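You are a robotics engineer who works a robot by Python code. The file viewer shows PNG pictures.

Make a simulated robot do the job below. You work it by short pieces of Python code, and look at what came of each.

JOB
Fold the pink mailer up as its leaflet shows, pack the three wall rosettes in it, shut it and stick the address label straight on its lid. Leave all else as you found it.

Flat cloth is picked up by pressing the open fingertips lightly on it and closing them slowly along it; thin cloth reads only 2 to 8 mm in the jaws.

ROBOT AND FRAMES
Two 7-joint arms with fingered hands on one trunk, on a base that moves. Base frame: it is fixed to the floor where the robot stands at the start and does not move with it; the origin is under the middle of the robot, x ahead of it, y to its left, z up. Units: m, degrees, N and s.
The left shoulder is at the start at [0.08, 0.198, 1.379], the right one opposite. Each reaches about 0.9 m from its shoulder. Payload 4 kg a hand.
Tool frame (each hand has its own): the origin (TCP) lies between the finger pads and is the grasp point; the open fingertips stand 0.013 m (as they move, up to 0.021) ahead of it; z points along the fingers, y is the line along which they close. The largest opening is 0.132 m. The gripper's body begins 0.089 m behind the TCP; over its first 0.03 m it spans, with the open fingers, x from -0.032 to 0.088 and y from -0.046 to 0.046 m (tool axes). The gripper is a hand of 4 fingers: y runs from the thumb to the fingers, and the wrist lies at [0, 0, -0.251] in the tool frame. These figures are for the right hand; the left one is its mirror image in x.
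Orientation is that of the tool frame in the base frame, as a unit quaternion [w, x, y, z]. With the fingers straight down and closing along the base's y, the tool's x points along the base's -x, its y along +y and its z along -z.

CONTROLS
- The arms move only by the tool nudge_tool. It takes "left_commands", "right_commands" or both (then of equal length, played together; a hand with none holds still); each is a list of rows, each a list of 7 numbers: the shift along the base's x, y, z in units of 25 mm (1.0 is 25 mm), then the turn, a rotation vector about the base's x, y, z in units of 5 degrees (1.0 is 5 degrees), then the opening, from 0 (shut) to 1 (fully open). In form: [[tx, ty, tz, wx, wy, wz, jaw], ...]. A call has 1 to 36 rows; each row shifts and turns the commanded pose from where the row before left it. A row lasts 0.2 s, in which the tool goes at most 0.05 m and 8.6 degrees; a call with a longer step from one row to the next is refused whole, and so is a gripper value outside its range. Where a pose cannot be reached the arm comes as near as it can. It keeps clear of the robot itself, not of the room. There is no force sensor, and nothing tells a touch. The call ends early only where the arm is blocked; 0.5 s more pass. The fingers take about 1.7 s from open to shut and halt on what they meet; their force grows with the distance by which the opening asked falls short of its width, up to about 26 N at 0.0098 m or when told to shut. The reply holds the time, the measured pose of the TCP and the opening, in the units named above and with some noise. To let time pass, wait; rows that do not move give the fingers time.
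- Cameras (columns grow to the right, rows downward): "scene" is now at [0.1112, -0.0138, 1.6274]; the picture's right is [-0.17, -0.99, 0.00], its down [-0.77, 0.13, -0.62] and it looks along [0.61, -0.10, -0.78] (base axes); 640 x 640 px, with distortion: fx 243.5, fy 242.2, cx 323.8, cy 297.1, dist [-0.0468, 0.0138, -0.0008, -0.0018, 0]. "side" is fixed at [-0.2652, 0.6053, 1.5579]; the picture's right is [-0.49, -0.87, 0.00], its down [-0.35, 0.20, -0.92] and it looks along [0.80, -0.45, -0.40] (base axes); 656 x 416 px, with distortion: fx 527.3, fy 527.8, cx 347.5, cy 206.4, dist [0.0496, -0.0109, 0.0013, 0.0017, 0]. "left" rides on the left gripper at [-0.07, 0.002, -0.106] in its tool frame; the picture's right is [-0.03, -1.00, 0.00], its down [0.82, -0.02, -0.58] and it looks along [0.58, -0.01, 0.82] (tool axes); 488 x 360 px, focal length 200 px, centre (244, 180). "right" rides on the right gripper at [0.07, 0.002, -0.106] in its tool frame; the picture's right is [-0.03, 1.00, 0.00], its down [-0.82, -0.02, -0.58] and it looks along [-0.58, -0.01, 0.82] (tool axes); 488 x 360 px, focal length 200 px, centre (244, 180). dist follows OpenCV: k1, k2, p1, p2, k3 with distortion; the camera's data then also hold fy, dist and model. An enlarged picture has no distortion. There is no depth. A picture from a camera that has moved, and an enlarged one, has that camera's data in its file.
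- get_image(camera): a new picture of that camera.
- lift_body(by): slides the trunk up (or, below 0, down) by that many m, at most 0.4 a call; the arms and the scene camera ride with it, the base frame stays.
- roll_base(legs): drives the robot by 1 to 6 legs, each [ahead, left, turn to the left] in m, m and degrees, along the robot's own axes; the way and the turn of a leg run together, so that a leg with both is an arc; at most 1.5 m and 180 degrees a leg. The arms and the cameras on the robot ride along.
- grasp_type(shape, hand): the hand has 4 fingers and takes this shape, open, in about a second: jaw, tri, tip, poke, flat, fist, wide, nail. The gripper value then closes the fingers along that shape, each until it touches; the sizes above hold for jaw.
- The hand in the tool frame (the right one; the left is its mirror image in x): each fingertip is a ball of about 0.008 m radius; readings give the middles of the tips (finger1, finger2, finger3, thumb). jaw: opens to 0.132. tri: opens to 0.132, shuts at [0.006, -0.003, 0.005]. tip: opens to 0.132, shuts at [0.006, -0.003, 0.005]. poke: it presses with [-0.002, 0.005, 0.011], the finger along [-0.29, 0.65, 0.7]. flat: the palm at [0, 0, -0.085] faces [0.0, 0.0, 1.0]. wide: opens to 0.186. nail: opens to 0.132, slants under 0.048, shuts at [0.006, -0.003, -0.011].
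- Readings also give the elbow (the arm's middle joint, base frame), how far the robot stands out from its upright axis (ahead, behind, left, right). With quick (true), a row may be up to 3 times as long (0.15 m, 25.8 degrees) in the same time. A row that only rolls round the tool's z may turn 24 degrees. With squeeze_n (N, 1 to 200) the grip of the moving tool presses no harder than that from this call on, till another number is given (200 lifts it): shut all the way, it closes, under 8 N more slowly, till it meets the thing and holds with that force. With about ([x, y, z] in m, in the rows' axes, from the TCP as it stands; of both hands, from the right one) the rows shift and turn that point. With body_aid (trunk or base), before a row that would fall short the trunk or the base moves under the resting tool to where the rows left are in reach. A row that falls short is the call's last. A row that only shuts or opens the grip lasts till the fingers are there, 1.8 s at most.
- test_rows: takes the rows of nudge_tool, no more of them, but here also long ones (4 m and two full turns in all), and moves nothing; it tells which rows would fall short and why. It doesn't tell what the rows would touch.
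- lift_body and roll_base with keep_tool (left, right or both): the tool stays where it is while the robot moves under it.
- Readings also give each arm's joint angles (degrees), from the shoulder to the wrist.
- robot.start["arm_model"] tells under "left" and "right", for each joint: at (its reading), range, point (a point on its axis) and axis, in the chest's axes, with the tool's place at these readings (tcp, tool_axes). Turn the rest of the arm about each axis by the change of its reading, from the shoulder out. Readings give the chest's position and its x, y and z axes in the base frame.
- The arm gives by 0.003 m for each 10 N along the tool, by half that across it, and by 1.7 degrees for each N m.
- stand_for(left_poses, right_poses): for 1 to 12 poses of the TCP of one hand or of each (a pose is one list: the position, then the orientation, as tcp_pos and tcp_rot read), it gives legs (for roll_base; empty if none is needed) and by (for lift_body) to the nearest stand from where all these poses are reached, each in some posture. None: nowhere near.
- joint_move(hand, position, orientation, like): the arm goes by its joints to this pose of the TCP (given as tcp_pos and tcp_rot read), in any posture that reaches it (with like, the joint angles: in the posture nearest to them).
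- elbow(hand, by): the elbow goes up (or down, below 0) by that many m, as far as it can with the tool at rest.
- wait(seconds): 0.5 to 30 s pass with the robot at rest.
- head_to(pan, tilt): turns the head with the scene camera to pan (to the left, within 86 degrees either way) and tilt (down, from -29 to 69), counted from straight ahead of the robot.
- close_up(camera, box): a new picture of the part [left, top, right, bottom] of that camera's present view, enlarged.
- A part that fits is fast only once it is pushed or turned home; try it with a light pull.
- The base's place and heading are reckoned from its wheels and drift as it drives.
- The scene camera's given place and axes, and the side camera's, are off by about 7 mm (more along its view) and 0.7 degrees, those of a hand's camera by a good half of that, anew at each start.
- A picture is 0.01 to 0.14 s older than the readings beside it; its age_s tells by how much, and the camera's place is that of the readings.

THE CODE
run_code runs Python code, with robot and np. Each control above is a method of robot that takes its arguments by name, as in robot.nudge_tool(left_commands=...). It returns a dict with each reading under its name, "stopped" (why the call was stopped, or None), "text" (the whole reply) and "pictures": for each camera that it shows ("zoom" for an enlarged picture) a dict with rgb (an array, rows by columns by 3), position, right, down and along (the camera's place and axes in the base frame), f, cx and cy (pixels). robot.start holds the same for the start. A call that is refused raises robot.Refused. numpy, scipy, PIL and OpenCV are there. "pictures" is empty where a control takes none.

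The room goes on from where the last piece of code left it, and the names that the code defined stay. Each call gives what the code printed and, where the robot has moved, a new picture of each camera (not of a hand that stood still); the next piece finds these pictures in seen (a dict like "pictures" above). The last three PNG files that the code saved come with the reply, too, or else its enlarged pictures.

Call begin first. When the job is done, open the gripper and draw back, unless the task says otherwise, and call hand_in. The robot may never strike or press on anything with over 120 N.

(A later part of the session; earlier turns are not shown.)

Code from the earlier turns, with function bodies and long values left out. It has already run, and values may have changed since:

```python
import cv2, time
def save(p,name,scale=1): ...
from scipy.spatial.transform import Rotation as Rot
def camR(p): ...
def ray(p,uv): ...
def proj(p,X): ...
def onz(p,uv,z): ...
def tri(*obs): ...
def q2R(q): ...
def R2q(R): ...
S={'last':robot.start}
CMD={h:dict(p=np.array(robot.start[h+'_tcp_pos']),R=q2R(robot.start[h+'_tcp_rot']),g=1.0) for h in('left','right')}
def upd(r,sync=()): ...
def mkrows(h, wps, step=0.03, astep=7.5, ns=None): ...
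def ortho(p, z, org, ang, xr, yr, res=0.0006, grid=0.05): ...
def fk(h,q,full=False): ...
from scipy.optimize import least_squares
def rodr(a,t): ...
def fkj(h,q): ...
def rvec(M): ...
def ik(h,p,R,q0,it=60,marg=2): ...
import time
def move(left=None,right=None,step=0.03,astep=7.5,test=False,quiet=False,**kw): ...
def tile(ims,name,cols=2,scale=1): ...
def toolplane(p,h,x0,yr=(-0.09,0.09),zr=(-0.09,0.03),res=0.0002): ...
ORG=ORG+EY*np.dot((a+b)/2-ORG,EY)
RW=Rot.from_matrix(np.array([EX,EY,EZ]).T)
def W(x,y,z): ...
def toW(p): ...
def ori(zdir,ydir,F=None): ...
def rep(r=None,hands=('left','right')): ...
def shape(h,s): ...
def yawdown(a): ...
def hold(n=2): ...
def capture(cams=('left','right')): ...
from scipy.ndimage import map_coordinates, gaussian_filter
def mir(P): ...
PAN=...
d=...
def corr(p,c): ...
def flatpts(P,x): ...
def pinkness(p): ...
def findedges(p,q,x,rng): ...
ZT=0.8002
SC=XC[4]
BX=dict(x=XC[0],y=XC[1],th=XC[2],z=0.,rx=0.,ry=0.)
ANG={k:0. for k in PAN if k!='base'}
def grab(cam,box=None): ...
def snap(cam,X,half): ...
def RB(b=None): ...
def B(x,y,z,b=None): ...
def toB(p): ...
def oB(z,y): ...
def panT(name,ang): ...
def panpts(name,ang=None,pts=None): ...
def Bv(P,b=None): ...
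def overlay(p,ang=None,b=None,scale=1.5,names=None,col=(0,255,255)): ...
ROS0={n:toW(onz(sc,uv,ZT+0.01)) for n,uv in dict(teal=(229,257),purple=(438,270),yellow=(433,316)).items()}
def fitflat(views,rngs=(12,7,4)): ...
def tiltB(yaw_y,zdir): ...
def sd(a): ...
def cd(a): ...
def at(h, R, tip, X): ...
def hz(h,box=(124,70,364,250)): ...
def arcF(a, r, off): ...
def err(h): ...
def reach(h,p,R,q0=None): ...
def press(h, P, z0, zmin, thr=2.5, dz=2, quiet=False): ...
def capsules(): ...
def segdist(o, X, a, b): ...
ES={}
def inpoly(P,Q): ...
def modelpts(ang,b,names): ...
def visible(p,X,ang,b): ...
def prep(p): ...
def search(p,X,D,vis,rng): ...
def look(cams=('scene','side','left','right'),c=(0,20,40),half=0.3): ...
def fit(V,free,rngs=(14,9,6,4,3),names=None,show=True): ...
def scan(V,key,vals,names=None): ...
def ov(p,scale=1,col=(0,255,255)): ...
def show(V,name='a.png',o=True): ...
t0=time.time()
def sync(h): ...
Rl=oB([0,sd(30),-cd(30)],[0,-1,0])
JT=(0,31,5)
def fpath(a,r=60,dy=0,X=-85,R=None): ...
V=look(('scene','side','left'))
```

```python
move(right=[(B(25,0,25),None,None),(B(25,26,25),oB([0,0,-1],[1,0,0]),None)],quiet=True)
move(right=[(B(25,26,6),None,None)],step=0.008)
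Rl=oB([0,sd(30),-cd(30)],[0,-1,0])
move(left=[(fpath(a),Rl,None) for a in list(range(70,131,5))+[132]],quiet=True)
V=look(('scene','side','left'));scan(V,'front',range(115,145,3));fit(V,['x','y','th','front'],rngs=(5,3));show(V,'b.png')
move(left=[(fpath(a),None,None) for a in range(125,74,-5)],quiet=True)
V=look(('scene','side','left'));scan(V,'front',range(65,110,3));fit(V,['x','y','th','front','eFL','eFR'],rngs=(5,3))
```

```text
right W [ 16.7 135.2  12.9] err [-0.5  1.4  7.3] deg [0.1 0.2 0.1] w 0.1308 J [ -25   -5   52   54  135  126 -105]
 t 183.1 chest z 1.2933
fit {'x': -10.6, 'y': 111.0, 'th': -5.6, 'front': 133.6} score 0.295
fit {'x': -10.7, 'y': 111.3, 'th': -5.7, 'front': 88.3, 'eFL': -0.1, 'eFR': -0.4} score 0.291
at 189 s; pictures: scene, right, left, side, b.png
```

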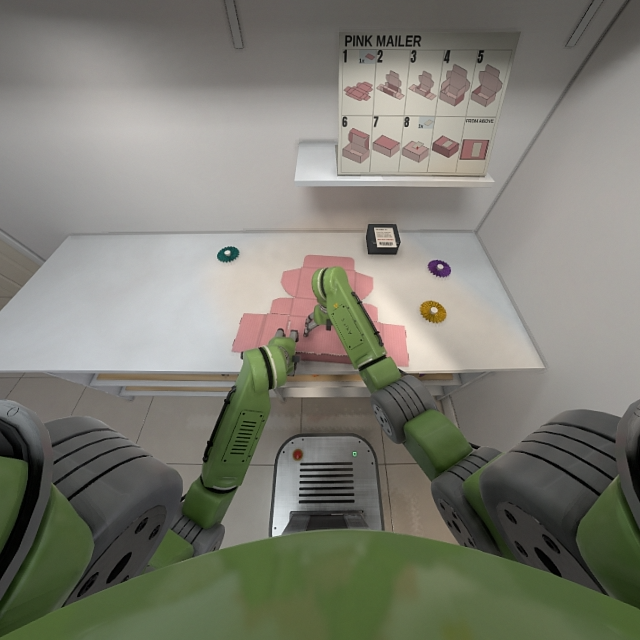

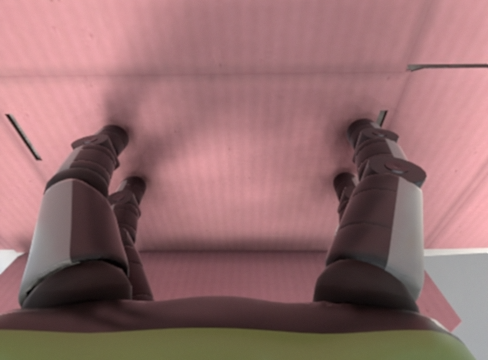

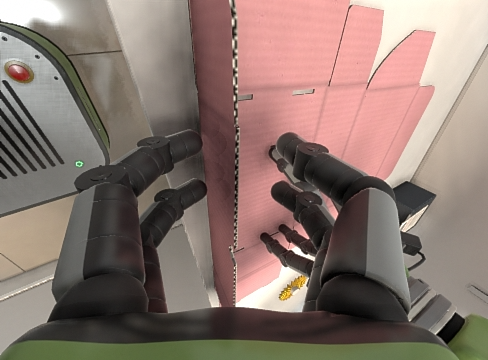

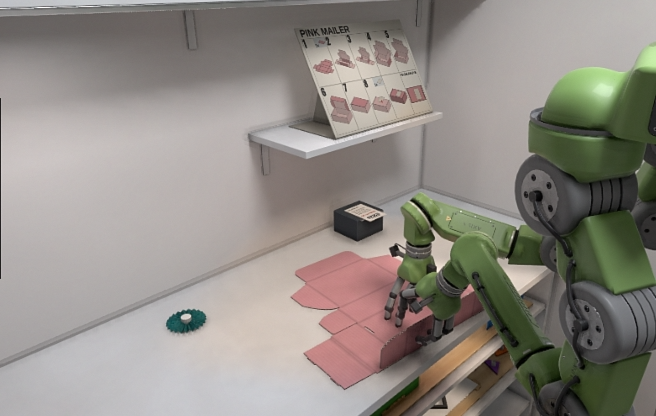

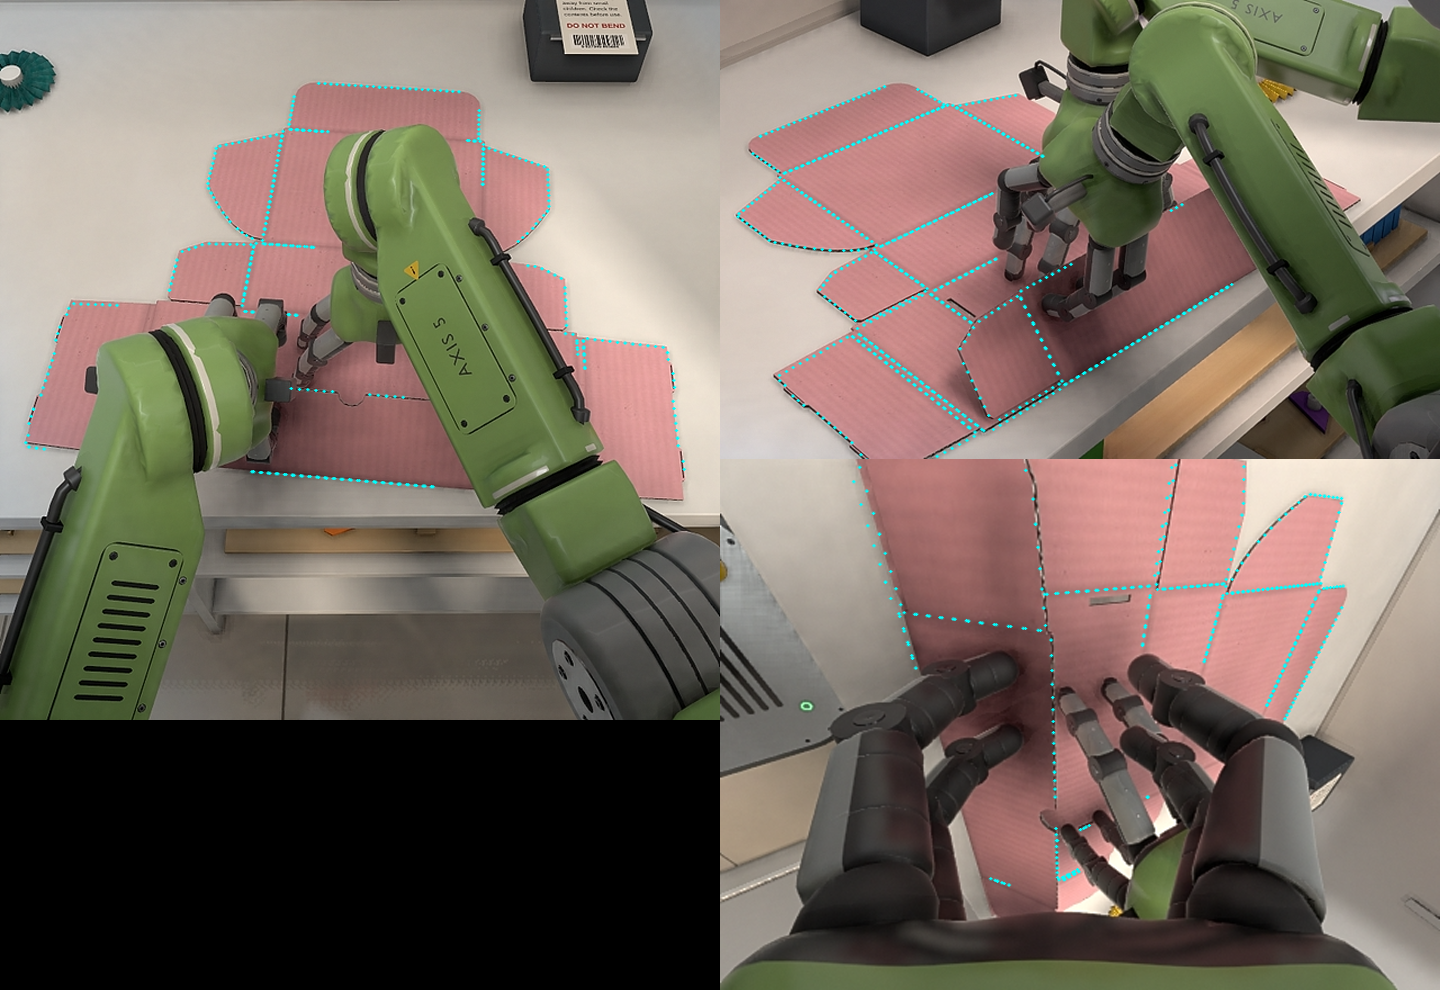

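```python
def tipy(g): return 6+68*g if g>0.02 else 6
def handspheres(h,g,dense=True):
    ty=min(74,max(6,8+66*g if g>0.02 else 6));T=[6,27,50,74]
    dip=(np.interp(ty,T,[18.3,36,52,65]),np.interp(ty,T,[-15.2,-16,-18,-20]));pip=(np.interp(ty,T,[34.7,48.5,53,53]),np.interp(ty,T,[-40,-43.4,-45,-47]))
    out=[];sx=-1 if h=='left' else 1
    for x in(-18,18):
        for s in(1,-1):
            ch=[(ty,5,8),(*dip,9),(*pip,10),(25,-84,10)];nm=('P' if s>0 else 'M')
            for k,(a,b) in enumerate(zip(ch[:-1],ch[1:])):
                for f in np.arange(0,1,0.25): 
                    v=np.array(a)*(1-f)+np.array(b)*f;out.append((x,s*v[0],v[1],v[2],nm+('tip' if k==0 and f==0 else 'dmp'[k])))
    for x in(-14,0,14):
        for y in(-24,0,24): out.append((x,y,-104,19,'palm'))
    for z,r in((-130,36),(-150,34),(-175,34),(-200,42),(-225,50),(-251,55)): out.append((0,0,z,r,'body'))
    for x,z,r in((45,-135,9),(58,-125,9),(74,-112,14)): out.append((sx*x,0,z,r,'cam'))
    for z in(-110,-130): out.append((-sx*42,0,z,12,'bbox'))
    return np.array([o[:4] for o in out],float),[o[4] for o in out]
def armspheres(h,p,R,g,q0=None):
    Sx,lab=handspheres(h,g);C=np.array(p)+R.apply(Sx[:,:3]/1000);rad=list(Sx[:,3]);ok,q=reach(h,p,R,q0)
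    r=S['last'];P=fkj(h,q)[3]@np.array(r['chest axes'])+np.array(r['chest position']);ex=[]
    for a,b,rr,nm in((P[5],P[4],46,'forearm'),(P[4],P[3],62,'elbow'),(P[3],P[2],65,'upper')):
        for f in np.arange(0,1.01,0.2): ex.append(a*(1-f)+b*f);rad.append(rr);lab=lab+[nm]
    return np.vstack([C,ex]),np.array(rad),lab,ok,q
def polydist(P,Q):
    d=np.full(len(Q),1e9)
    for a,b in zip(P,np.roll(P,-1,0)):
        t=np.clip((Q-a)@(b-a)/((b-a)@(b-a)),0,1);d=np.minimum(d,np.linalg.norm(Q-a-t[:,None]*(b-a),axis=1))
    return np.where(inpoly(P,Q),0,d)
def clear(h,p,R,g,ang=None,b=None,lim=8,other=None,q0=None,pr=True):
    ang=dict(ANG,**(ang or {}));b=b or BX
    C,rad,lab,ok,q=armspheres(h,p,R,g,q0);Cb=RB(b).inv().apply(C-Bv([0,0,0],b))*1000;hits={}
    def add(n,d):
        for i in np.where(d<lim)[0]:
            k=n+':'+lab[i];hits[k]=min(hits.get(k,99),int(round(d[i])))
    for n in PAN:
        Rm,t=panT(n,ang);L=(Cb-t)@Rm;add(n,np.hypot(polydist(np.array(PAN[n][1])*SC,L[:,:2]),L[:,2])-rad-1)
    Cw=RW.inv().apply(C-ORG)*1000
    add('TABLE',np.hypot(np.maximum(0,4-Cw[:,1]),np.maximum(0,Cw[:,2]))-rad)
    def boxd(lo,hi): return np.linalg.norm(np.maximum(0,np.maximum(np.array(lo)-Cw,Cw-np.array(hi))),axis=1)-rad
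    add('SHELF',boxd((-90,410,335),(550,640,700)));add('DISP',boxd((165,470,0),(295,630,78)))
    for n,c in ROS0.items(): add(n,boxd(c-[45,45,10],c+[45,45,15]))
    if other is not None:
        C2,r2,l2,_,_=armspheres('left' if h=='right' else 'right',*other);D=np.linalg.norm(C[:,None]-C2[None],axis=2)*1000-rad[:,None]-r2[None];add('OTHER',D.min(1)-7)
    if pr: print(h,'reach' if ok else 'NO-REACH',q.astype(int),hits)
    return ok,hits,q
def cur(h): return (CMD[h]['p'],CMD[h]['R'],CMD[h]['g'])
clear('left',*cur('left'),other=cur('right'));clear('right',*cur('right'))
def lidframe(phi,lid=0,b=None):
    # rotation (base frame) of the lid plane and a point function (X, r) on it
    Rm=RB(b)*Rot.from_euler('x',phi+lid,degrees=True)
    h=B(0,75.9+77*cd(phi),1+77*sd(phi),b)
    return Rm,(lambda X,r,off=0:h+Rm.apply(np.array([X,r-77,off])/1000))
def strad(phi,out,inp,X=105,r=125,g=0.4,b=None,lid=0,off=-9):
    Rm,P=lidframe(phi,lid,b);R=ori([-cd(out)*cd(inp),-cd(out)*sd(inp),-sd(out)],[0,0,-1],Rm)
    return at('right',R,(0,8+66*g,5),P(X,r,off)),R,g
for th in(0,-30):
  b=dict(BX,th=th,x=-30,y=120);print('th',th)
  for phi,inp in((14,0),(30,0),(60,5),(90,10),(105,10)):
    p,R,g=strad(phi,25,inp,X=112,r=115,b=b);print(phi,np.round(R.inv().apply(RB(b).apply([0,1,0])),1),end=' ');clear('right',p,R,g,dict(back=phi),b)
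```

```text
left reach [-24 -38  31 124 137 107 -17] {}
right reach [ -25   -5   51   54  136  125 -104] {'base:Ptip': -9, 'base:Pd': -3, 'base:Mtip': -9, 'base:Md': -3, 'TABLE:Ptip': -8, 'TABLE:Pd': -2, 'TABLE:Mtip': -7, 'TABLE:Md': -1}
th 0
14 [1.  0.2 0.1] right NO-REACH [  10   49  -24   82  162  162 -168] {'lid:Ptip': 1, 'lid:Pd': 4, 'wingR:Ptip': 0, 'wingR:Pd': -3, 'wingR:Pm': -7, 'wingR:Pp': -9, 'TABLE:Ptip': 8}
30 [0.9 0.5 0.2] right NO-REACH [   9   44  -24   98  162  162 -170] {'lid:Ptip': 1, 'lid:Pd': 4, 'wingR:Ptip': 0, 'wingR:Pd': -3, 'wingR:Pm': -7, 'wingR:Pp': -9}
60 [0.5 0.8 0.3] right NO-REACH [   4   21    1  115  162  153 -170] {'lid:Ptip': 1, 'lid:Pd': 3, 'wingR:Ptip': 0, 'wingR:Pd': -3, 'wingR:Pm': -7, 'wingR:Pp': -9}
90 [0.  0.9 0.4] right NO-REACH [  -5    6    2  133  162  132 -170] {'lid:Ptip': 0, 'lid:Pd': 2, 'wingR:Ptip': 0, 'wingR:Pd': -3, 'wingR:Pm': -7, 'wingR:Pp': -9}
105 [-0.3  0.9  0.4] right reach [ 18   6 -21 105 118 -97  11] {'lid:Ptip': 0, 'lid:Pd': 2, 'wingR:Ptip': 0, 'wingR:Pd': -3, 'wingR:Pm': -7, 'wingR:Pp': -9}
th -30
14 [1.  0.2 0.1] right NO-REACH [  10   28  -24  120  162  135 -117] {'lid:Ptip': 1, 'lid:Pd': 4, 'wingR:Ptip': 0, 'wingR:Pd': -3, 'wingR:Pm': -7, 'wingR:Pp': -9, 'TABLE:Ptip': 8}
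30 [0.9 0.5 0.2] right NO-REACH [ -4  14 -24 136 162 102 -94] {'lid:Ptip': 1, 'lid:Pd': 4, 'wingR:Ptip': 0, 'wingR:Pd': -3, 'wingR:Pm': -7, 'wingR:Pp': -9}
60 [0.5 0.8 0.3] right NO-REACH [-21 -14 -24 135 162  27 -66] {'lid:Ptip': 1, 'lid:Pd': 3, 'wingR:Ptip': 0, 'wingR:Pd': -3, 'wingR:Pm': -7, 'wingR:Pp': -9}
90 [0.  0.9 0.4] right NO-REACH [-23 -22 -24 132 162   4 -80] {'lid:Ptip': 0, 'lid:Pd': 2, 'wingR:Ptip': 0, 'wingR:Pd': -3, 'wingR:Pm': -7, 'wingR:Pp': -9}
105 [-0.3  0.9  0.4] right reach [  2 -61  52  81 121 -45 -32] {'lid:Ptip': 0, 'lid:Pd': 2, 'wingR:Ptip': 0, 'wingR:Pd': -3, 'wingR:Pm': -7, 'wingR:Pp': -9}
at 189 s; pictures: none, as the robot has not moved
```

```python
def reach(h,p,R,q0=None,br=None):
    r=S['last'];C=np.array(r['chest axes']);c=np.array(r['chest position'])+[0,0,S.get('dz',0)]
    pp,RR=C@(np.array(p)-c),C@R.as_matrix()
    q0=np.array(r[h+'_joint angles'] if q0 is None else q0,float)
    q,ok=ik(h,pp,RR,q0)
    if not ok or (q[5]*q0[5]<0):
        sg=np.sign(q0[5])
        for j5 in(q0[4],90,130,40):
            for j7 in(0,-110,110):
                q2,ok2=ik(h,pp,RR,[0,-10,45,75,j5,sg*110,j7],it=40)
                if ok2 and q2[5]*sg>0: return True,np.round(q2)
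    return ok,np.round(q)
QN=[0,-10,45,75,70,-120,0]
for yaw in(0,90,180):
    print('down',yaw,reach('right',W(50,120,20),yawdown(yaw),QN),reach('right',W(50,120,20),yawdown(yaw)))
S['dz']=-0.06
for th in(0,-30):
  b=dict(BX,th=th,x=-30,y=110);print('th',th);q=QN
  for phi,inp in((14,0),(30,0),(60,5),(90,10),(105,10)):
    p,R,g=strad(phi,25,inp,X=118,r=120,b=b);print(phi,end=' ');ok,_,q2=clear('right',p,R,g,dict(back=phi),b,q0=q,lim=-4);q=q2 if ok else QN
S['dz']=0
print('left inward',reach('left',W(-130,120,60),ori([cd(25),0,-sd(25)],[0,-1,0])),reach('left',W(-130,120,60),ori([cd(25),0,-sd(25)],[0,1,0])))
```

```text
down 0 (True, array([ -22.,   -5.,   40.,   73.,   53., -139.,  -15.])) (True, array([-22.,  -1.,  33.,  78., 124., 142.,  55.]))
down 90 (True, array([ -22.,    5.,   21.,   87.,   60., -147.,  -99.])) (True, array([-22.,  -7.,  46.,  68., 129., 136., -30.]))
down 180 (True, array([ -22.,  -15.,   64.,   52.,   45., -126.,  156.])) (True, array([ -22.,  -12.,   58.,   57.,  133.,  130., -115.]))
th 0
14 right reach [  11   33   38    4  100 -107   93] {'wingR:Pm': -7, 'wingR:Pp': -9}
30 right reach [  12   11   61   10  102 -104   83] {'wingR:Pm': -7, 'wingR:Pp': -9}
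60 right reach [  14  -17   79   27  106 -102   58] {'wingR:Pm': -7, 'wingR:Pp': -9}
90 right reach [ 17 -40  82  45 112 -99  25] {'wingR:Pm': -7, 'wingR:Pp': -9}
105 right reach [  19  -44   77   50  119 -100    6] {'wingR:Pm': -7, 'wingR:Pp': -9}
th -30
14 right reach [ 22 -25  68  50  93 -93 110] {'wingR:Pm': -7, 'wingR:Pp': -9}
30 right reach [ 21 -37  70  63  90 -85  97] {'wingR:Pm': -7, 'wingR:Pp': -9}
60 right reach [ 17 -53  66  85  87 -73  65] {'wingR:Pm': -7, 'wingR:Pp': -9}
90 right reach [ 10 -61  51 103  89 -54  22] {'wingR:Pm': -7, 'wingR:Pp': -9}
105 right reach [  5 -58  37 108 103 -45  -9] {'wingR:Pm': -7, 'wingR:Pp': -9}
left inward (False, array([ 21.,  39., -24., 108., 162., 162., -77.])) (True, array([  23.,   23.,  -20.,   93.,  127., -150.,   57.]))
at 189 s; pictures: none, as the robot has not moved
```

```python
move(right=[(B(25,26,130),None,None),(W(300,20,220),yawdown(90),0.4)],left=[(CMD['left']['p']+[0,0,0.07],None,None),(W(-250,30,200),yawdown(90),0.4)])
def jmove(h,p,R,q):
    r=robot.joint_move(hand=h,position=[float(v) for v in p],orientation=R2q(R),like=[float(v) for v in q]);S['last']=r
    CMD[h]['p']=np.array(p);CMD[h]['R']=R;print(r['stopped'],[l for l in r['text'].split('\n') if ':' not in l[:30]]);rep(r,[h])
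ok,q=reach('right',W(300,20,220),yawdown(90),QN);print(ok,q)
jmove('right',W(300,20,220),yawdown(90),q)
ok,q=reach('left',W(-250,30,200),yawdown(90),QN);print(ok,q)
V=look(('scene','side'));fit(V,['x','y','th','front'],rngs=(5,3))
d=snap('scene',W(230,540,40),0.1);d2=snap('side',W(230,540,40),0.1);tile([d,d2],'a.png');DV=(d,d2)
```

```text
!!STOPPED None ['right hand out of reach, approached as far as the arm can: row 10 (row 10: joint 3, 6 at its end (1 is at the shoulder); short by 0.009 m and 2.0 degrees)']
left wanted [0.4333 0.1477 1.0002] got [0.4641, 0.0655, 0.9687]
right wanted [ 0.5762 -0.3835  1.0202] got [0.5956, -0.1989, 0.966]
left W [-162.5   36.8  168.5] err [0. 0. 0.] deg [0. 0. 0.] w 0.0523 J [ -7 -46  66 111 116 151 -59]
right W [128.   89.8 165.8] err [0. 0. 0.] deg [0. 0. 0.] w 0.0532 J [ -12  -33   94   57  108  162 -113]
 t 192.2 chest z 1.2964
False [  19.  -54.   93.   87.   72. -162. -127.]
Traceback (most recent call last):
  File "code36", line 6, in <module>
    jmove('right',W(300,20,220),yawdown(90),q)
    ~~~~~^^^^^^^^^^^^^^^^^^^^^^^^^^^^^^^^^^^^^
  File "code36", line 3, in jmove
    r=robot.joint_move(hand=h,position=[float(v) for v in p],orientation=R2q(R),like=[float(v) for v in q]);S['last']=r
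Refused: it found no way there; nothing moved
at 192 s; pictures: scene, right, left, side
```

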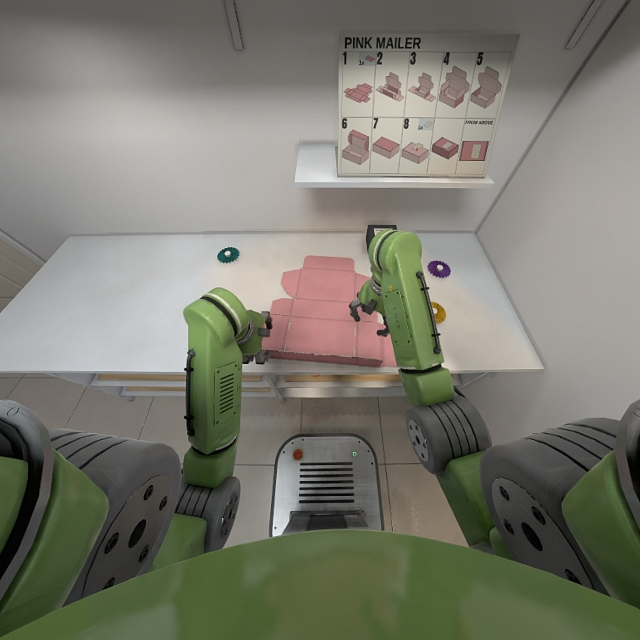

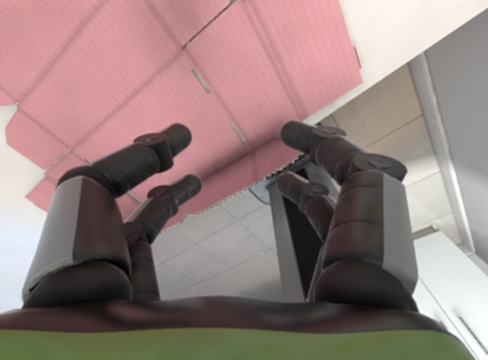

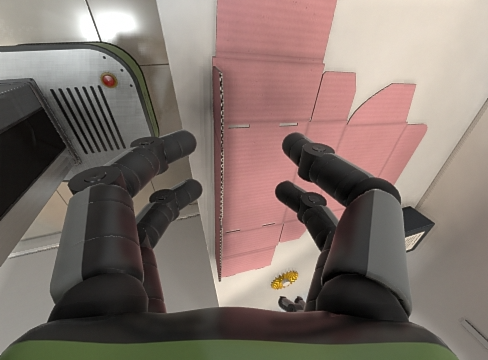

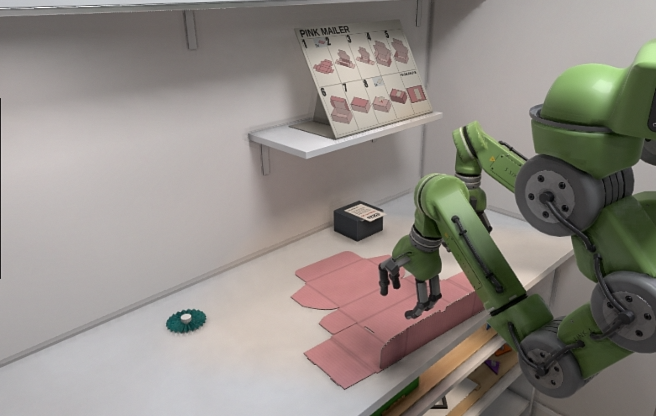

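```python
class Stop(Exception): pass
def move(left=None,right=None,step=0.03,astep=7.5,test=False,quiet=False,check=True,**kw):
    Wp={h:w for h,w in(('left',left),('right',right)) if w is not None}
    ns=None
    if len(Wp)==2:
        n=max(len(left),len(right))
        for h in Wp: Wp[h]=list(Wp[h])+[(None,None,None)]*(n-len(Wp[h]))
        ns=np.max([mkrows(h,Wp[h],step,astep)[1] for h in Wp],axis=0)
    M={h:mkrows(h,Wp[h],step,astep,ns) for h in Wp}
    N=len(next(iter(M.values()))[0]);S['ok']=True
    for i in range(0,N,36):
        cmd={h+'_commands':M[h][0][i:i+36] for h in M}
        if test or (check and N>1):
            t=robot.test_rows(**cmd)['text']
            if test: print(t.split('\n')[0][:600]);return
            if not t.startswith('every row is in reach'): raise Stop('test: '+t[:700])
        r=robot.nudge_tool(**cmd,**kw);S['last']=r
        odd=[l for l in r['text'].split('\n') if 'out of reach' in l or 'short' in l or 'block' in l]
        if r['stopped'] or odd:
            S['ok']=False
            for h in M: print(h,'wanted',toW(M[h][2][min(i+35,N-1)][0]),'got',toW(r[h+'_tcp_pos']))
            upd(r,list(M))
            for h in M: CMD[h]['g']=M[h][2][min(i+35,N-1)][2]
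            raise Stop(str(r['stopped'])+str(odd))
        for h in M:
            p,R,g=M[h][2][min(i+35,N-1)];CMD[h].update(p=p,R=R,g=g)
    if not quiet: rep(r,list(M))
    return r
def fkW(h,q):
    r=S['last'];C=np.array(r['chest axes']);p,R,_,_=fkj(h,q);return p@C+np.array(r['chest position']),Rot.from_matrix(C.T@R)
for h in('right','left'):
  for q in ([15,-62,55,105,100,60,-60],[15,-62,55,105,90,0,-30],[15,-62,55,105,80,-60,0],[15,-55,55,95,80,-100,20]):
    p,R=fkW(h,q);print(h,q,toW(p),RW.inv().apply(R.apply([0,0,1])),RW.inv().apply(R.apply([0,1,0])))
```

```text
right [15, -62, 55, 105, 100, 60, -60] [460.   17.2 189.7] [ 0.8525  0.4575 -0.2528] [ 0.5211 -0.7818  0.3424]
right [15, -62, 55, 105, 90, 0, -30] [311.6 142.3 288.3] [0.262  0.955  0.1391] [ 0.8165 -0.2962  0.4956]
right [15, -62, 55, 105, 80, -60, 0] [120.3 110.5 189.6] [-0.4993  0.8285 -0.2536] [0.5796 0.5369 0.613 ]
right [15, -55, 55, 95, 80, -100, 20] [83.7 25.2 63. ] [-0.6778  0.3685 -0.6362] [0.2199 0.9273 0.3029]
left [15, -62, 55, 105, 100, 60, -60] [-452.4   22.8  189.4] [-0.8468  0.4677 -0.2535] [-0.5307 -0.7756  0.3417]
left [15, -62, 55, 105, 90, 0, -30] [-302.5  146.   288.1] [-0.2507  0.958   0.1391] [-0.8204 -0.2865  0.4948]
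left [15, -62, 55, 105, 80, -60, 0] [-111.4  111.9  189.5] [ 0.5095  0.8225 -0.2529] [-0.5737  0.5437  0.6125]
left [15, -55, 55, 95, 80, -100, 20] [-75.8  26.1  62.9] [ 0.6828  0.3605 -0.6354] [-0.209   0.9298  0.3029]
at 192 s; pictures: none, as the robot has not moved
```

```python
qa=[12,-62,55,105,100,45,-50];qb=[18,-62,55,105,80,-45,-10]
move(left=[(W(-230,60,200),CMD['left']['R'],None),(*fkW('left',qa),0.4)],right=[(W(230,90,190),None,None),(*fkW('right',qa),0.4)])
for h in('right','left'):
    p,R=fkW(h,qb);jmove(h,p,R,qb)
V=look(('scene','side'));fit(V,['x','y','th','front'],rngs=(5,3))
d=snap('scene',W(230,540,40),0.1);d2=snap('side',W(230,540,40),0.1);tile([d,d2],'a.png');DV=(d,d2)
```

```text
Traceback (most recent call last):
  File "code38", line 2, in <module>
    move(left=[(W(-230,60,200),CMD['left']['R'],None),(*fkW('left',qa),0.4)],right=[(W(230,90,190),None,None),(*fkW('right',qa),0.4)])
    ~~~~^^^^^^^^^^^^^^^^^^^^^^^^^^^^^^^^^^^^^^^^^^^^^^^^^^^^^^^^^^^^^^^^^^^^^^^^^^^^^^^^^^^^^^^^^^^^^^^^^^^^^^^^^^^^^^^^^^^^^^^^^^^^^^
  File "code37", line 16, in move
    if not t.startswith('every row is in reach'): raise Stop('test: '+t[:700])
                                                  ^^^^^^^^^^^^^^^^^^^^^^^^^^^^
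Stop: test: left hand would fall short: row 4, 17 (row 4: the arm would meet the robot's body; short by 0.015 m and 0.0 degrees; the last pose is in reach with the trunk moved by -0.1 m; with body_aid the robot looks for a place from which the rows are in reach)
right hand would fall short: row 2, 3, 4 (row 2: joint 3, 6 at its end (1 is at the shoulder); short by 0.018 m and 0.0 degrees; the last pose is in reach with the trunk moved by -0.1 m; with body_aid the robot looks for a place from which the rows are in reach)
left fingertips at the last pose, as now bent (base frame): [[0.411, 0.339, 1.049], [0.4, 0.34, 1.015], [0.457, 0.309, 0.996], [0.468, 0.308, 1.03]]
right fingertips at the last pose, as
at 192 s; pictures: scene, side
```

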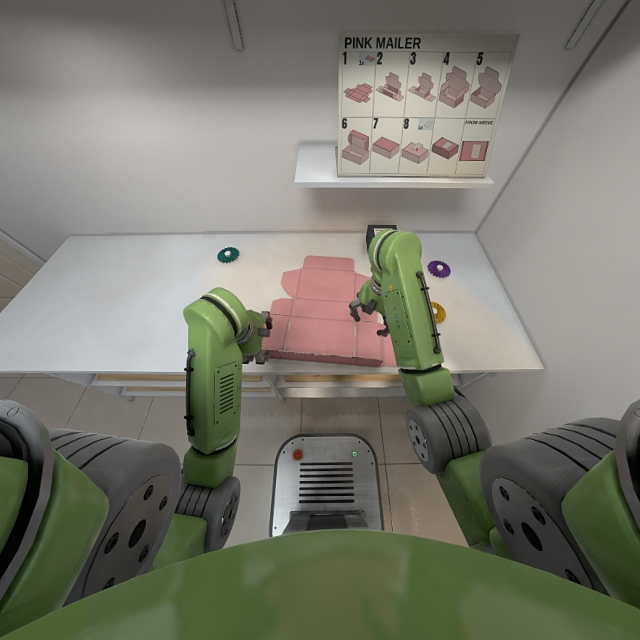

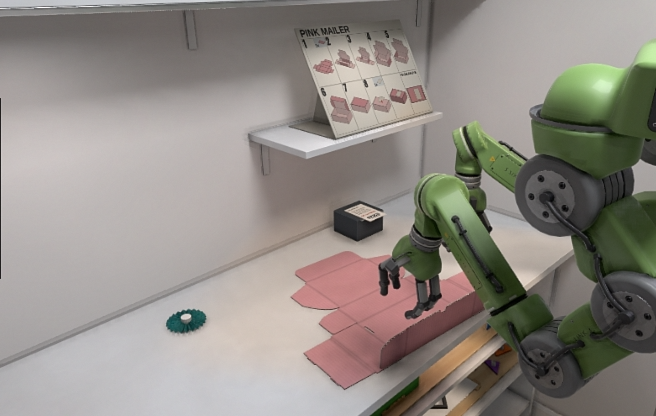

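```python
def jpath(h,q1,g=None,n=6):
    q0=np.array(S['last'][h+'_joint angles']);return [(*fkW(h,q0+(np.array(q1)-q0)*k/n),g) for k in range(1,n+1)]
qa=[12,-46,58,84,100,45,-50];qb=[18,-46,58,84,80,-45,-10]
L=jpath('left',qa,0.4);Rr=jpath('right',qa,0.4)
print([toW(w[0]) for w in L]);print([toW(w[0]) for w in Rr])
move(left=L,right=Rr)
for h in('right','left'):
    p,R=fkW(h,qb);print(toW(p));jmove(h,p,R,qb)
V=look(('scene','side'));fit(V,['x','y','th','front'],rngs=(5,3))
d=snap('scene',W(230,540,40),0.1);d2=snap('side',W(230,540,40),0.1);tile([d,d2],'a.png');DV=(d,d2)
```

```text
[array([-244.5,   59.6,  151.9]), array([-317.7,   77.3,  151.9]), array([-375.4,   93.2,  162.4]), array([-413.9,  111.1,  176.1]), array([-432.1,  132.3,  184.8]), array([-430.9,  155.5,  181.5])]
[array([223.9, 106.2, 139. ]), array([309.1, 118.7, 132.4]), array([376.5, 128.1, 140.6]), array([421.7, 136.4, 156.4]), array([442.7, 144. , 172.3]), array([440.2, 150.1, 181.8])]
left W [-432.  157.  182.] err [-1.1  1.5  0.5] deg [ 0.1 -0.2 -0. ] w 0.0523 J [ 12 -33  35 100 106  48 -60]
right W [440.  151.5 181. ] err [-0.2  1.4 -0.8] deg [-0.   0.2  0.2] w 0.0534 J [ 12 -38  44  94 104  47 -56]
 t 197.1 chest z 1.2964
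[205.3 214.5 181.8]
Traceback (most recent call last):
  File "code39", line 8, in <module>
    p,R=fkW(h,qb);print(toW(p));jmove(h,p,R,qb)
                                ~~~~~^^^^^^^^^^
  File "code36", line 3, in jmove
    r=robot.joint_move(hand=h,position=[float(v) for v in p],orientation=R2q(R),like=[float(v) for v in q]);S['last']=r
Refused: it found no way there; nothing moved
at 197 s; pictures: scene, right, left, side
```

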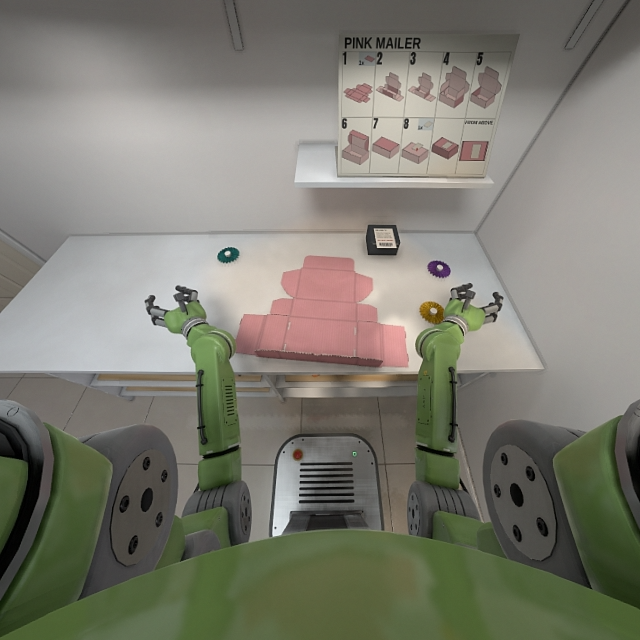

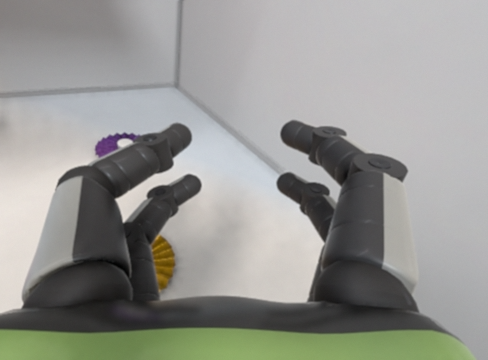

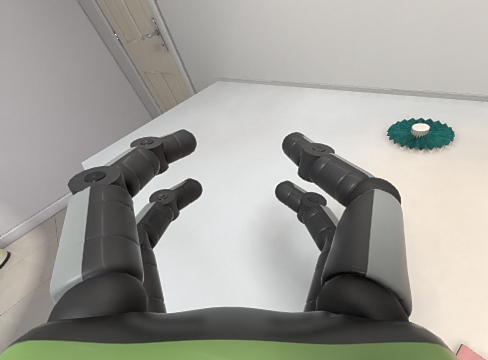

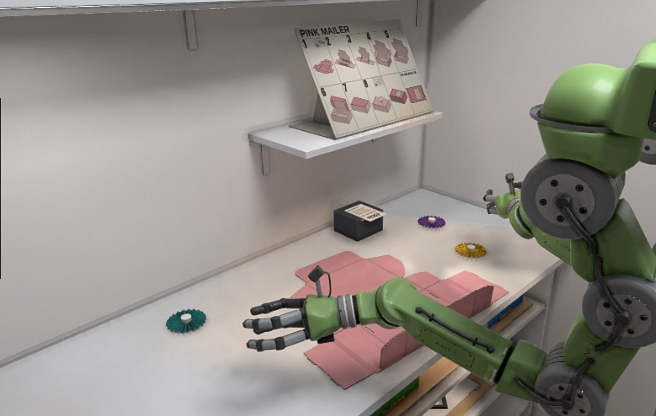

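```python
for h in('right','left'):
    q=np.array(S['last'][h+'_joint angles']);done=False
    for j5,j6,j7 in((90,-40,-10),(100,-30,-30),(70,-60,10),(104,-20,-40)):
        qb=np.r_[q[:4],j5,j6,j7];p,R=fkW(h,qb)
        try:
            jmove(h,p,R,qb);done=True;break
        except robot.Refused as e: print(h,qb,toW(p),e)
```

```text
None []
right W [161.6 217.2 229.5] err [-0.9 -0.2 -0.8] deg [0.1 0.2 0.1] w 0.0536 J [ 12 -39  45  94  91 -40 -11]
 t 199.4 chest z 1.2955
None []
left W [-156.8  220.2  241.8] err [-0.2 -1.   0.9] deg [-0.1 -0.   0.1] w 0.0528 J [ 13 -35  38  99  90 -40 -10]
 t 201.7 chest z 1.2941
at 202 s; pictures: scene, right, left, side
```

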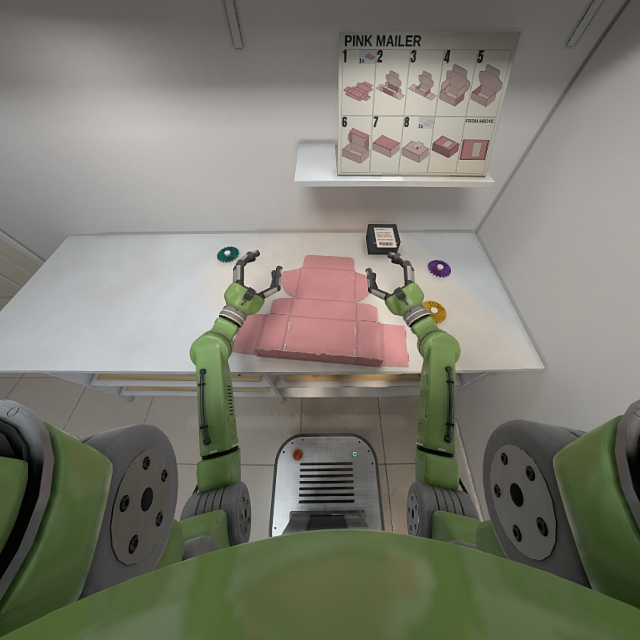

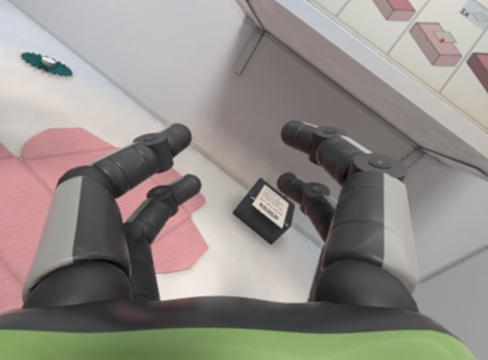

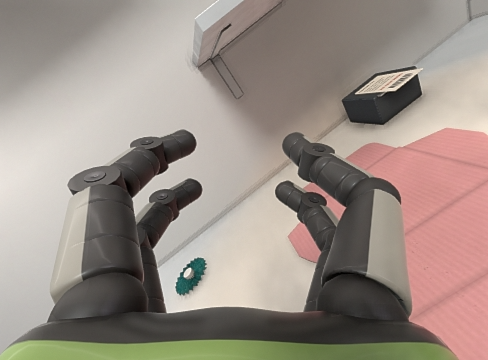

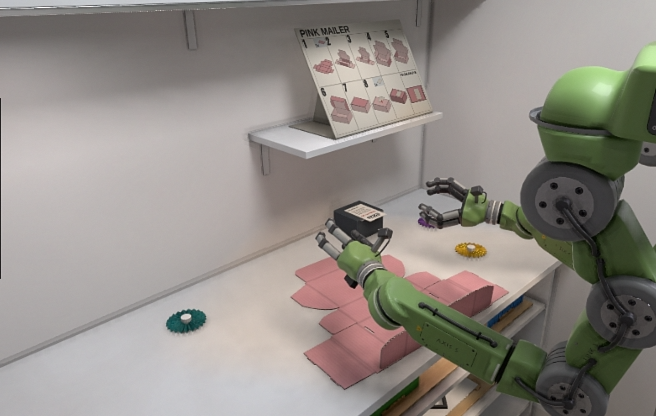

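```python
def plan(h,wps,lim=10,joint=False,pr=True,ang=None):
    # checks a path (list of (p,R,g)); joint=True: joint interpolation between the points
    out=[];q=np.array(S['last'][h+'_joint angles']);p,R,g=cur(h);worst={}
    for p2,R2,g2 in wps:
        p2=p if p2 is None else np.array(p2);R2=R if R2 is None else R2;g2=g if g2 is None else g2
        n=max(2,int(np.linalg.norm(p2-p)/0.03)+1,int((R2*R.inv()).magnitude()/0.2)+1)
        if joint:
            ok,q2=reach(h,p2,R2,q);assert ok,('no reach',toW(p2),q2)
            n=max(n,int(np.abs(q2-q).max()/15)+1)
            seq=[fkW(h,q+(q2-q)*k/n) for k in range(1,n)]+[(p2,R2)]
        else:
            rv=(R2*R.inv()).as_rotvec();seq=[(p+(p2-p)*k/n,Rot.from_rotvec(rv*k/n)*R) for k in range(1,n+1)]
        for k,(pp,RR) in enumerate(seq):
            ok,hits,qq=clear(h,pp,RR,g2,ang=ang,lim=lim,q0=q,pr=False,other=cur('left' if h=='right' else 'right'))
            if ok:q=qq
            else: worst['NOREACH']=-1
            for a,v in hits.items(): worst[a]=min(worst.get(a,99),v)
            if joint: out.append((pp,RR,g2))
        if not joint: out.append((p2,R2,g2))
        p,R,g=p2,R2,g2
    if pr or worst: print('plan',h,q.astype(int),worst)
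    S['worst']=worst
    return out
def go(h,wps,joint=False,lim=10,allow=(),minc=2,**kw):
    w=plan(h,wps,lim=lim,joint=joint,pr=False)
    bad={k:v for k,v in S['worst'].items() if v<minc and not any(a in k for a in allow)}
    if bad: raise Stop('collision planned '+str(bad))
    return move(**{h:w},**kw)
V=look(('scene','side'));fit(V,['x','y','th','front'],rngs=(5,3))
d=snap('scene',W(230,540,40),0.1);d2=snap('side',W(230,540,40),0.1);tile([d,d2],'a.png');DV=(d,d2)
Rv=oB([0,0,-1],[0,-1,0])
go('right',[(W(300,150,170),ori([-0.6,0.2,-0.7],[0.6,0,-0.6]),0.4)],joint=True)
go('left',[(W(-120,100,170),ori([0.3,0.3,-0.9],[0,-1,0]),0.3),(B(0,-77,120),Rv,0.3)],joint=True)
sync(['left','right'])
go('left',[(B(0,-77,120),Rv,0.3),(B(0,-77,55),Rv,0.3)])
```

```text
fit {'x': -10.4, 'y': 111.5, 'th': -5.7, 'front': 88.0} score 0.291
right W [299.8 149.1 170. ] err [-0.2 -0.9 -0. ] deg [ 0.1 -0.  -0.1] w 0.0536 J [  35  -12   85   30  101 -145  131]
 t 206.7 chest z 1.2985
left W [-15.4  34.7 121. ] err [2.5 0.2 1.6] deg [ 0.3  0.2 -0.1] w 0.0402 J [ -31  -26   66   79   74 -164  -80]
 t 214.5 chest z 1.3167
sync left [2.6 0.2 1.7]
sync right [ 0.7  0.3 -0.3]
left W [-20.1  36.2  53.8] err [-2.1  1.6 -0.6] deg [-0.1 -0.  -0.1] w 0.0402 J [ -30  -22   50   83   57 -144  -99]
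 t 217.3 chest z 1.3165
at 217 s; pictures: scene, right, left, side, a.png
```

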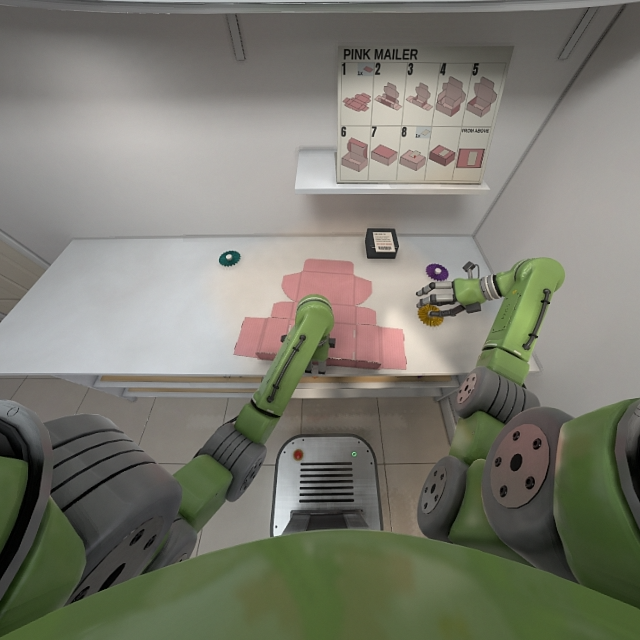

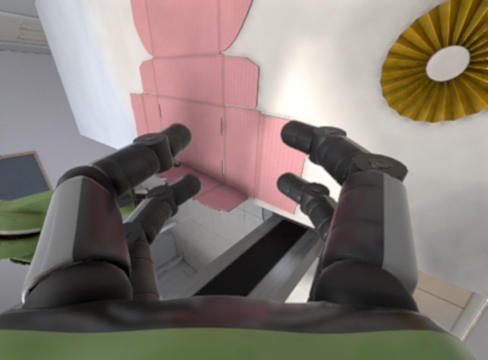

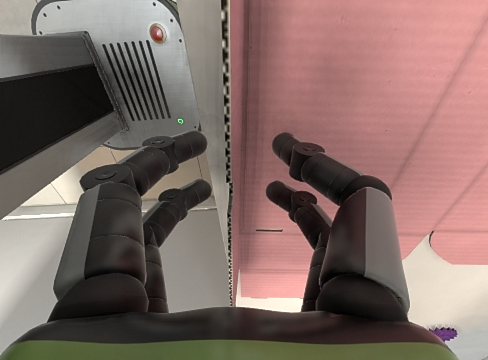

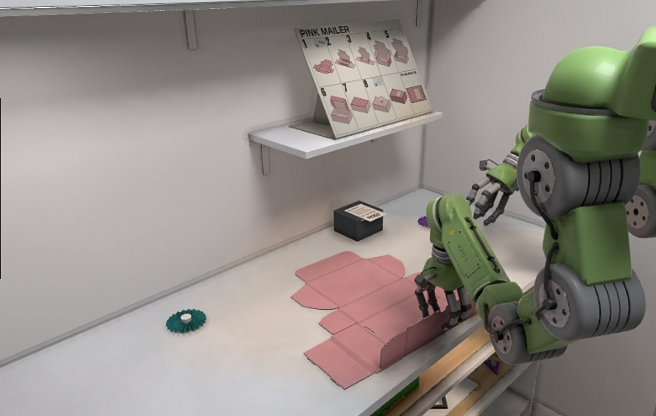

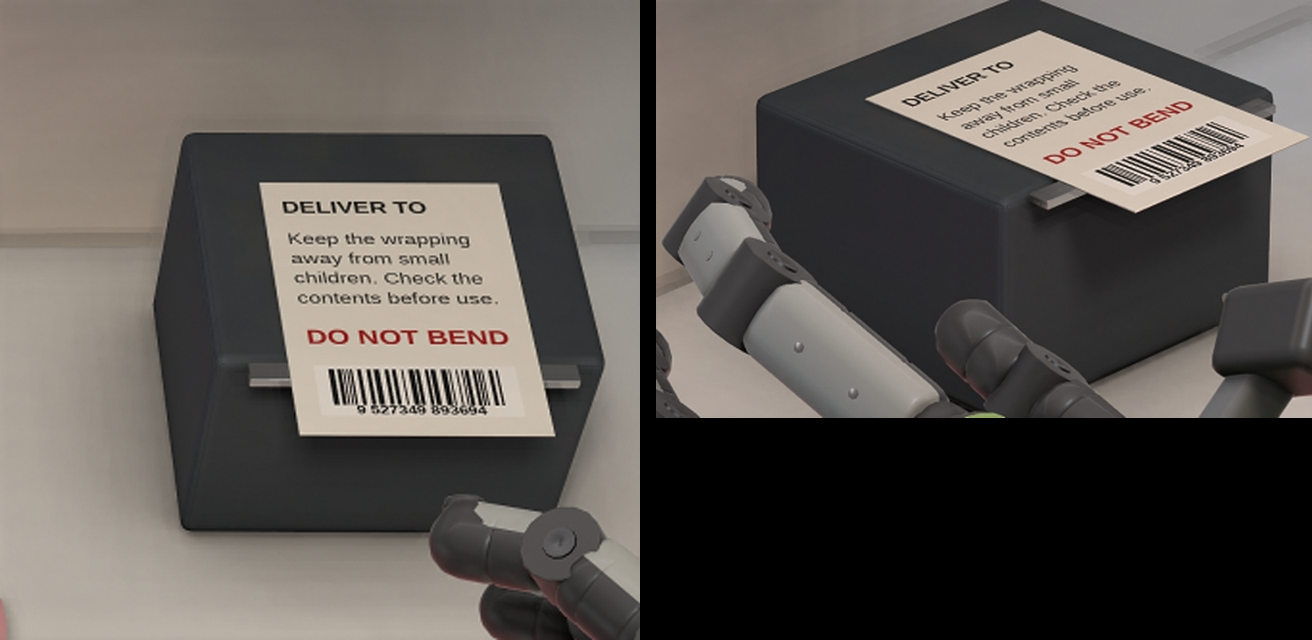

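```python
LAB={}
for k,(a,b) in dict(bl=((259.5,182.5),(865-656,99)),br=((499,183.5),(1039-656,30)),fl=((300,435),(1136-656,213)),fr=((555,436),(1309-656,137))).items():
    X,e=tri((DV[0],a),(DV[1],b));LAB[k]=toW(X);print(k,toW(X),e)
print('disp bottom',toW(onz(DV[0],(186,530),ZT)),'top front',toW(onz(DV[0],(220,360),ZT+0.068)),toW(onz(DV[0],(604,362),ZT+0.068)))
sync(['left'])
move(left=[(B(0,-77.5,55),Rv,0.3)],quiet=True)
move(left=[(None,None,0)],squeeze_n=15);print(S['last']['left_fingertips'])
b1=dict(BX,x=-40,y=140,th=-22)
def bint(b0,b1,f): return {k:b0[k]*(1-f)+b1[k]*f for k in b0}
move(left=[(B(0,-77.5,58,bint(BX,b1,f)),ori([0,0,-1],[0,-1,0],RB(bint(BX,b1,f))),None) for f in np.linspace(0,1,9)],step=0.008,astep=1.5)
BX.update(b1);V=look(('scene','side'));fit(V,['x','y','th','front','rx','z'],rngs=(12,8,5,3));show(V)
```

```text
bl [209.9 570.8  73.1] [0.0003, 0.0003]
br [285.8 569.3  72.9] [0.0004, 0.0004]
fl [207.3 456.9  72.8] [0.0002, 0.0002]
fr [282.6 455.3  72.9] [0.0004, 0.0004]
disp bottom [187.9 490.    0. ] top front [188.9 494.5  68. ] [305.5 491.6  68. ]
sync left [-2.1  1.5 -0.3]
left W [-17.7  32.7  53.5] err [ 0.3 -1.5 -0.9] deg [-0.  -0.1 -0.1] w 0.0 J [ -30  -23   50   84   57 -144  -98]
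 t 222.1 chest z 1.3165
[[-0.0188, 0.0113, 0.006], [0.0179, 0.0108, 0.0055], [0.0182, -0.0064, 0.0051], [-0.0178, -0.007, 0.0049]]
left W [-69.2  65.9  56.9] err [-0.3 -2.  -0.5] deg [ 0.2  0.1 -0.2] w 0.0 J [ -21  -19   46   86   59 -147 -122]
 t 226.0 chest z 1.3165
fit {'x': -41.3, 'y': 139.9, 'th': -20.9, 'front': 85.2, 'rx': -0.3, 'z': 2.3} score 0.286
at 226 s; pictures: scene, left, side, a.png
```

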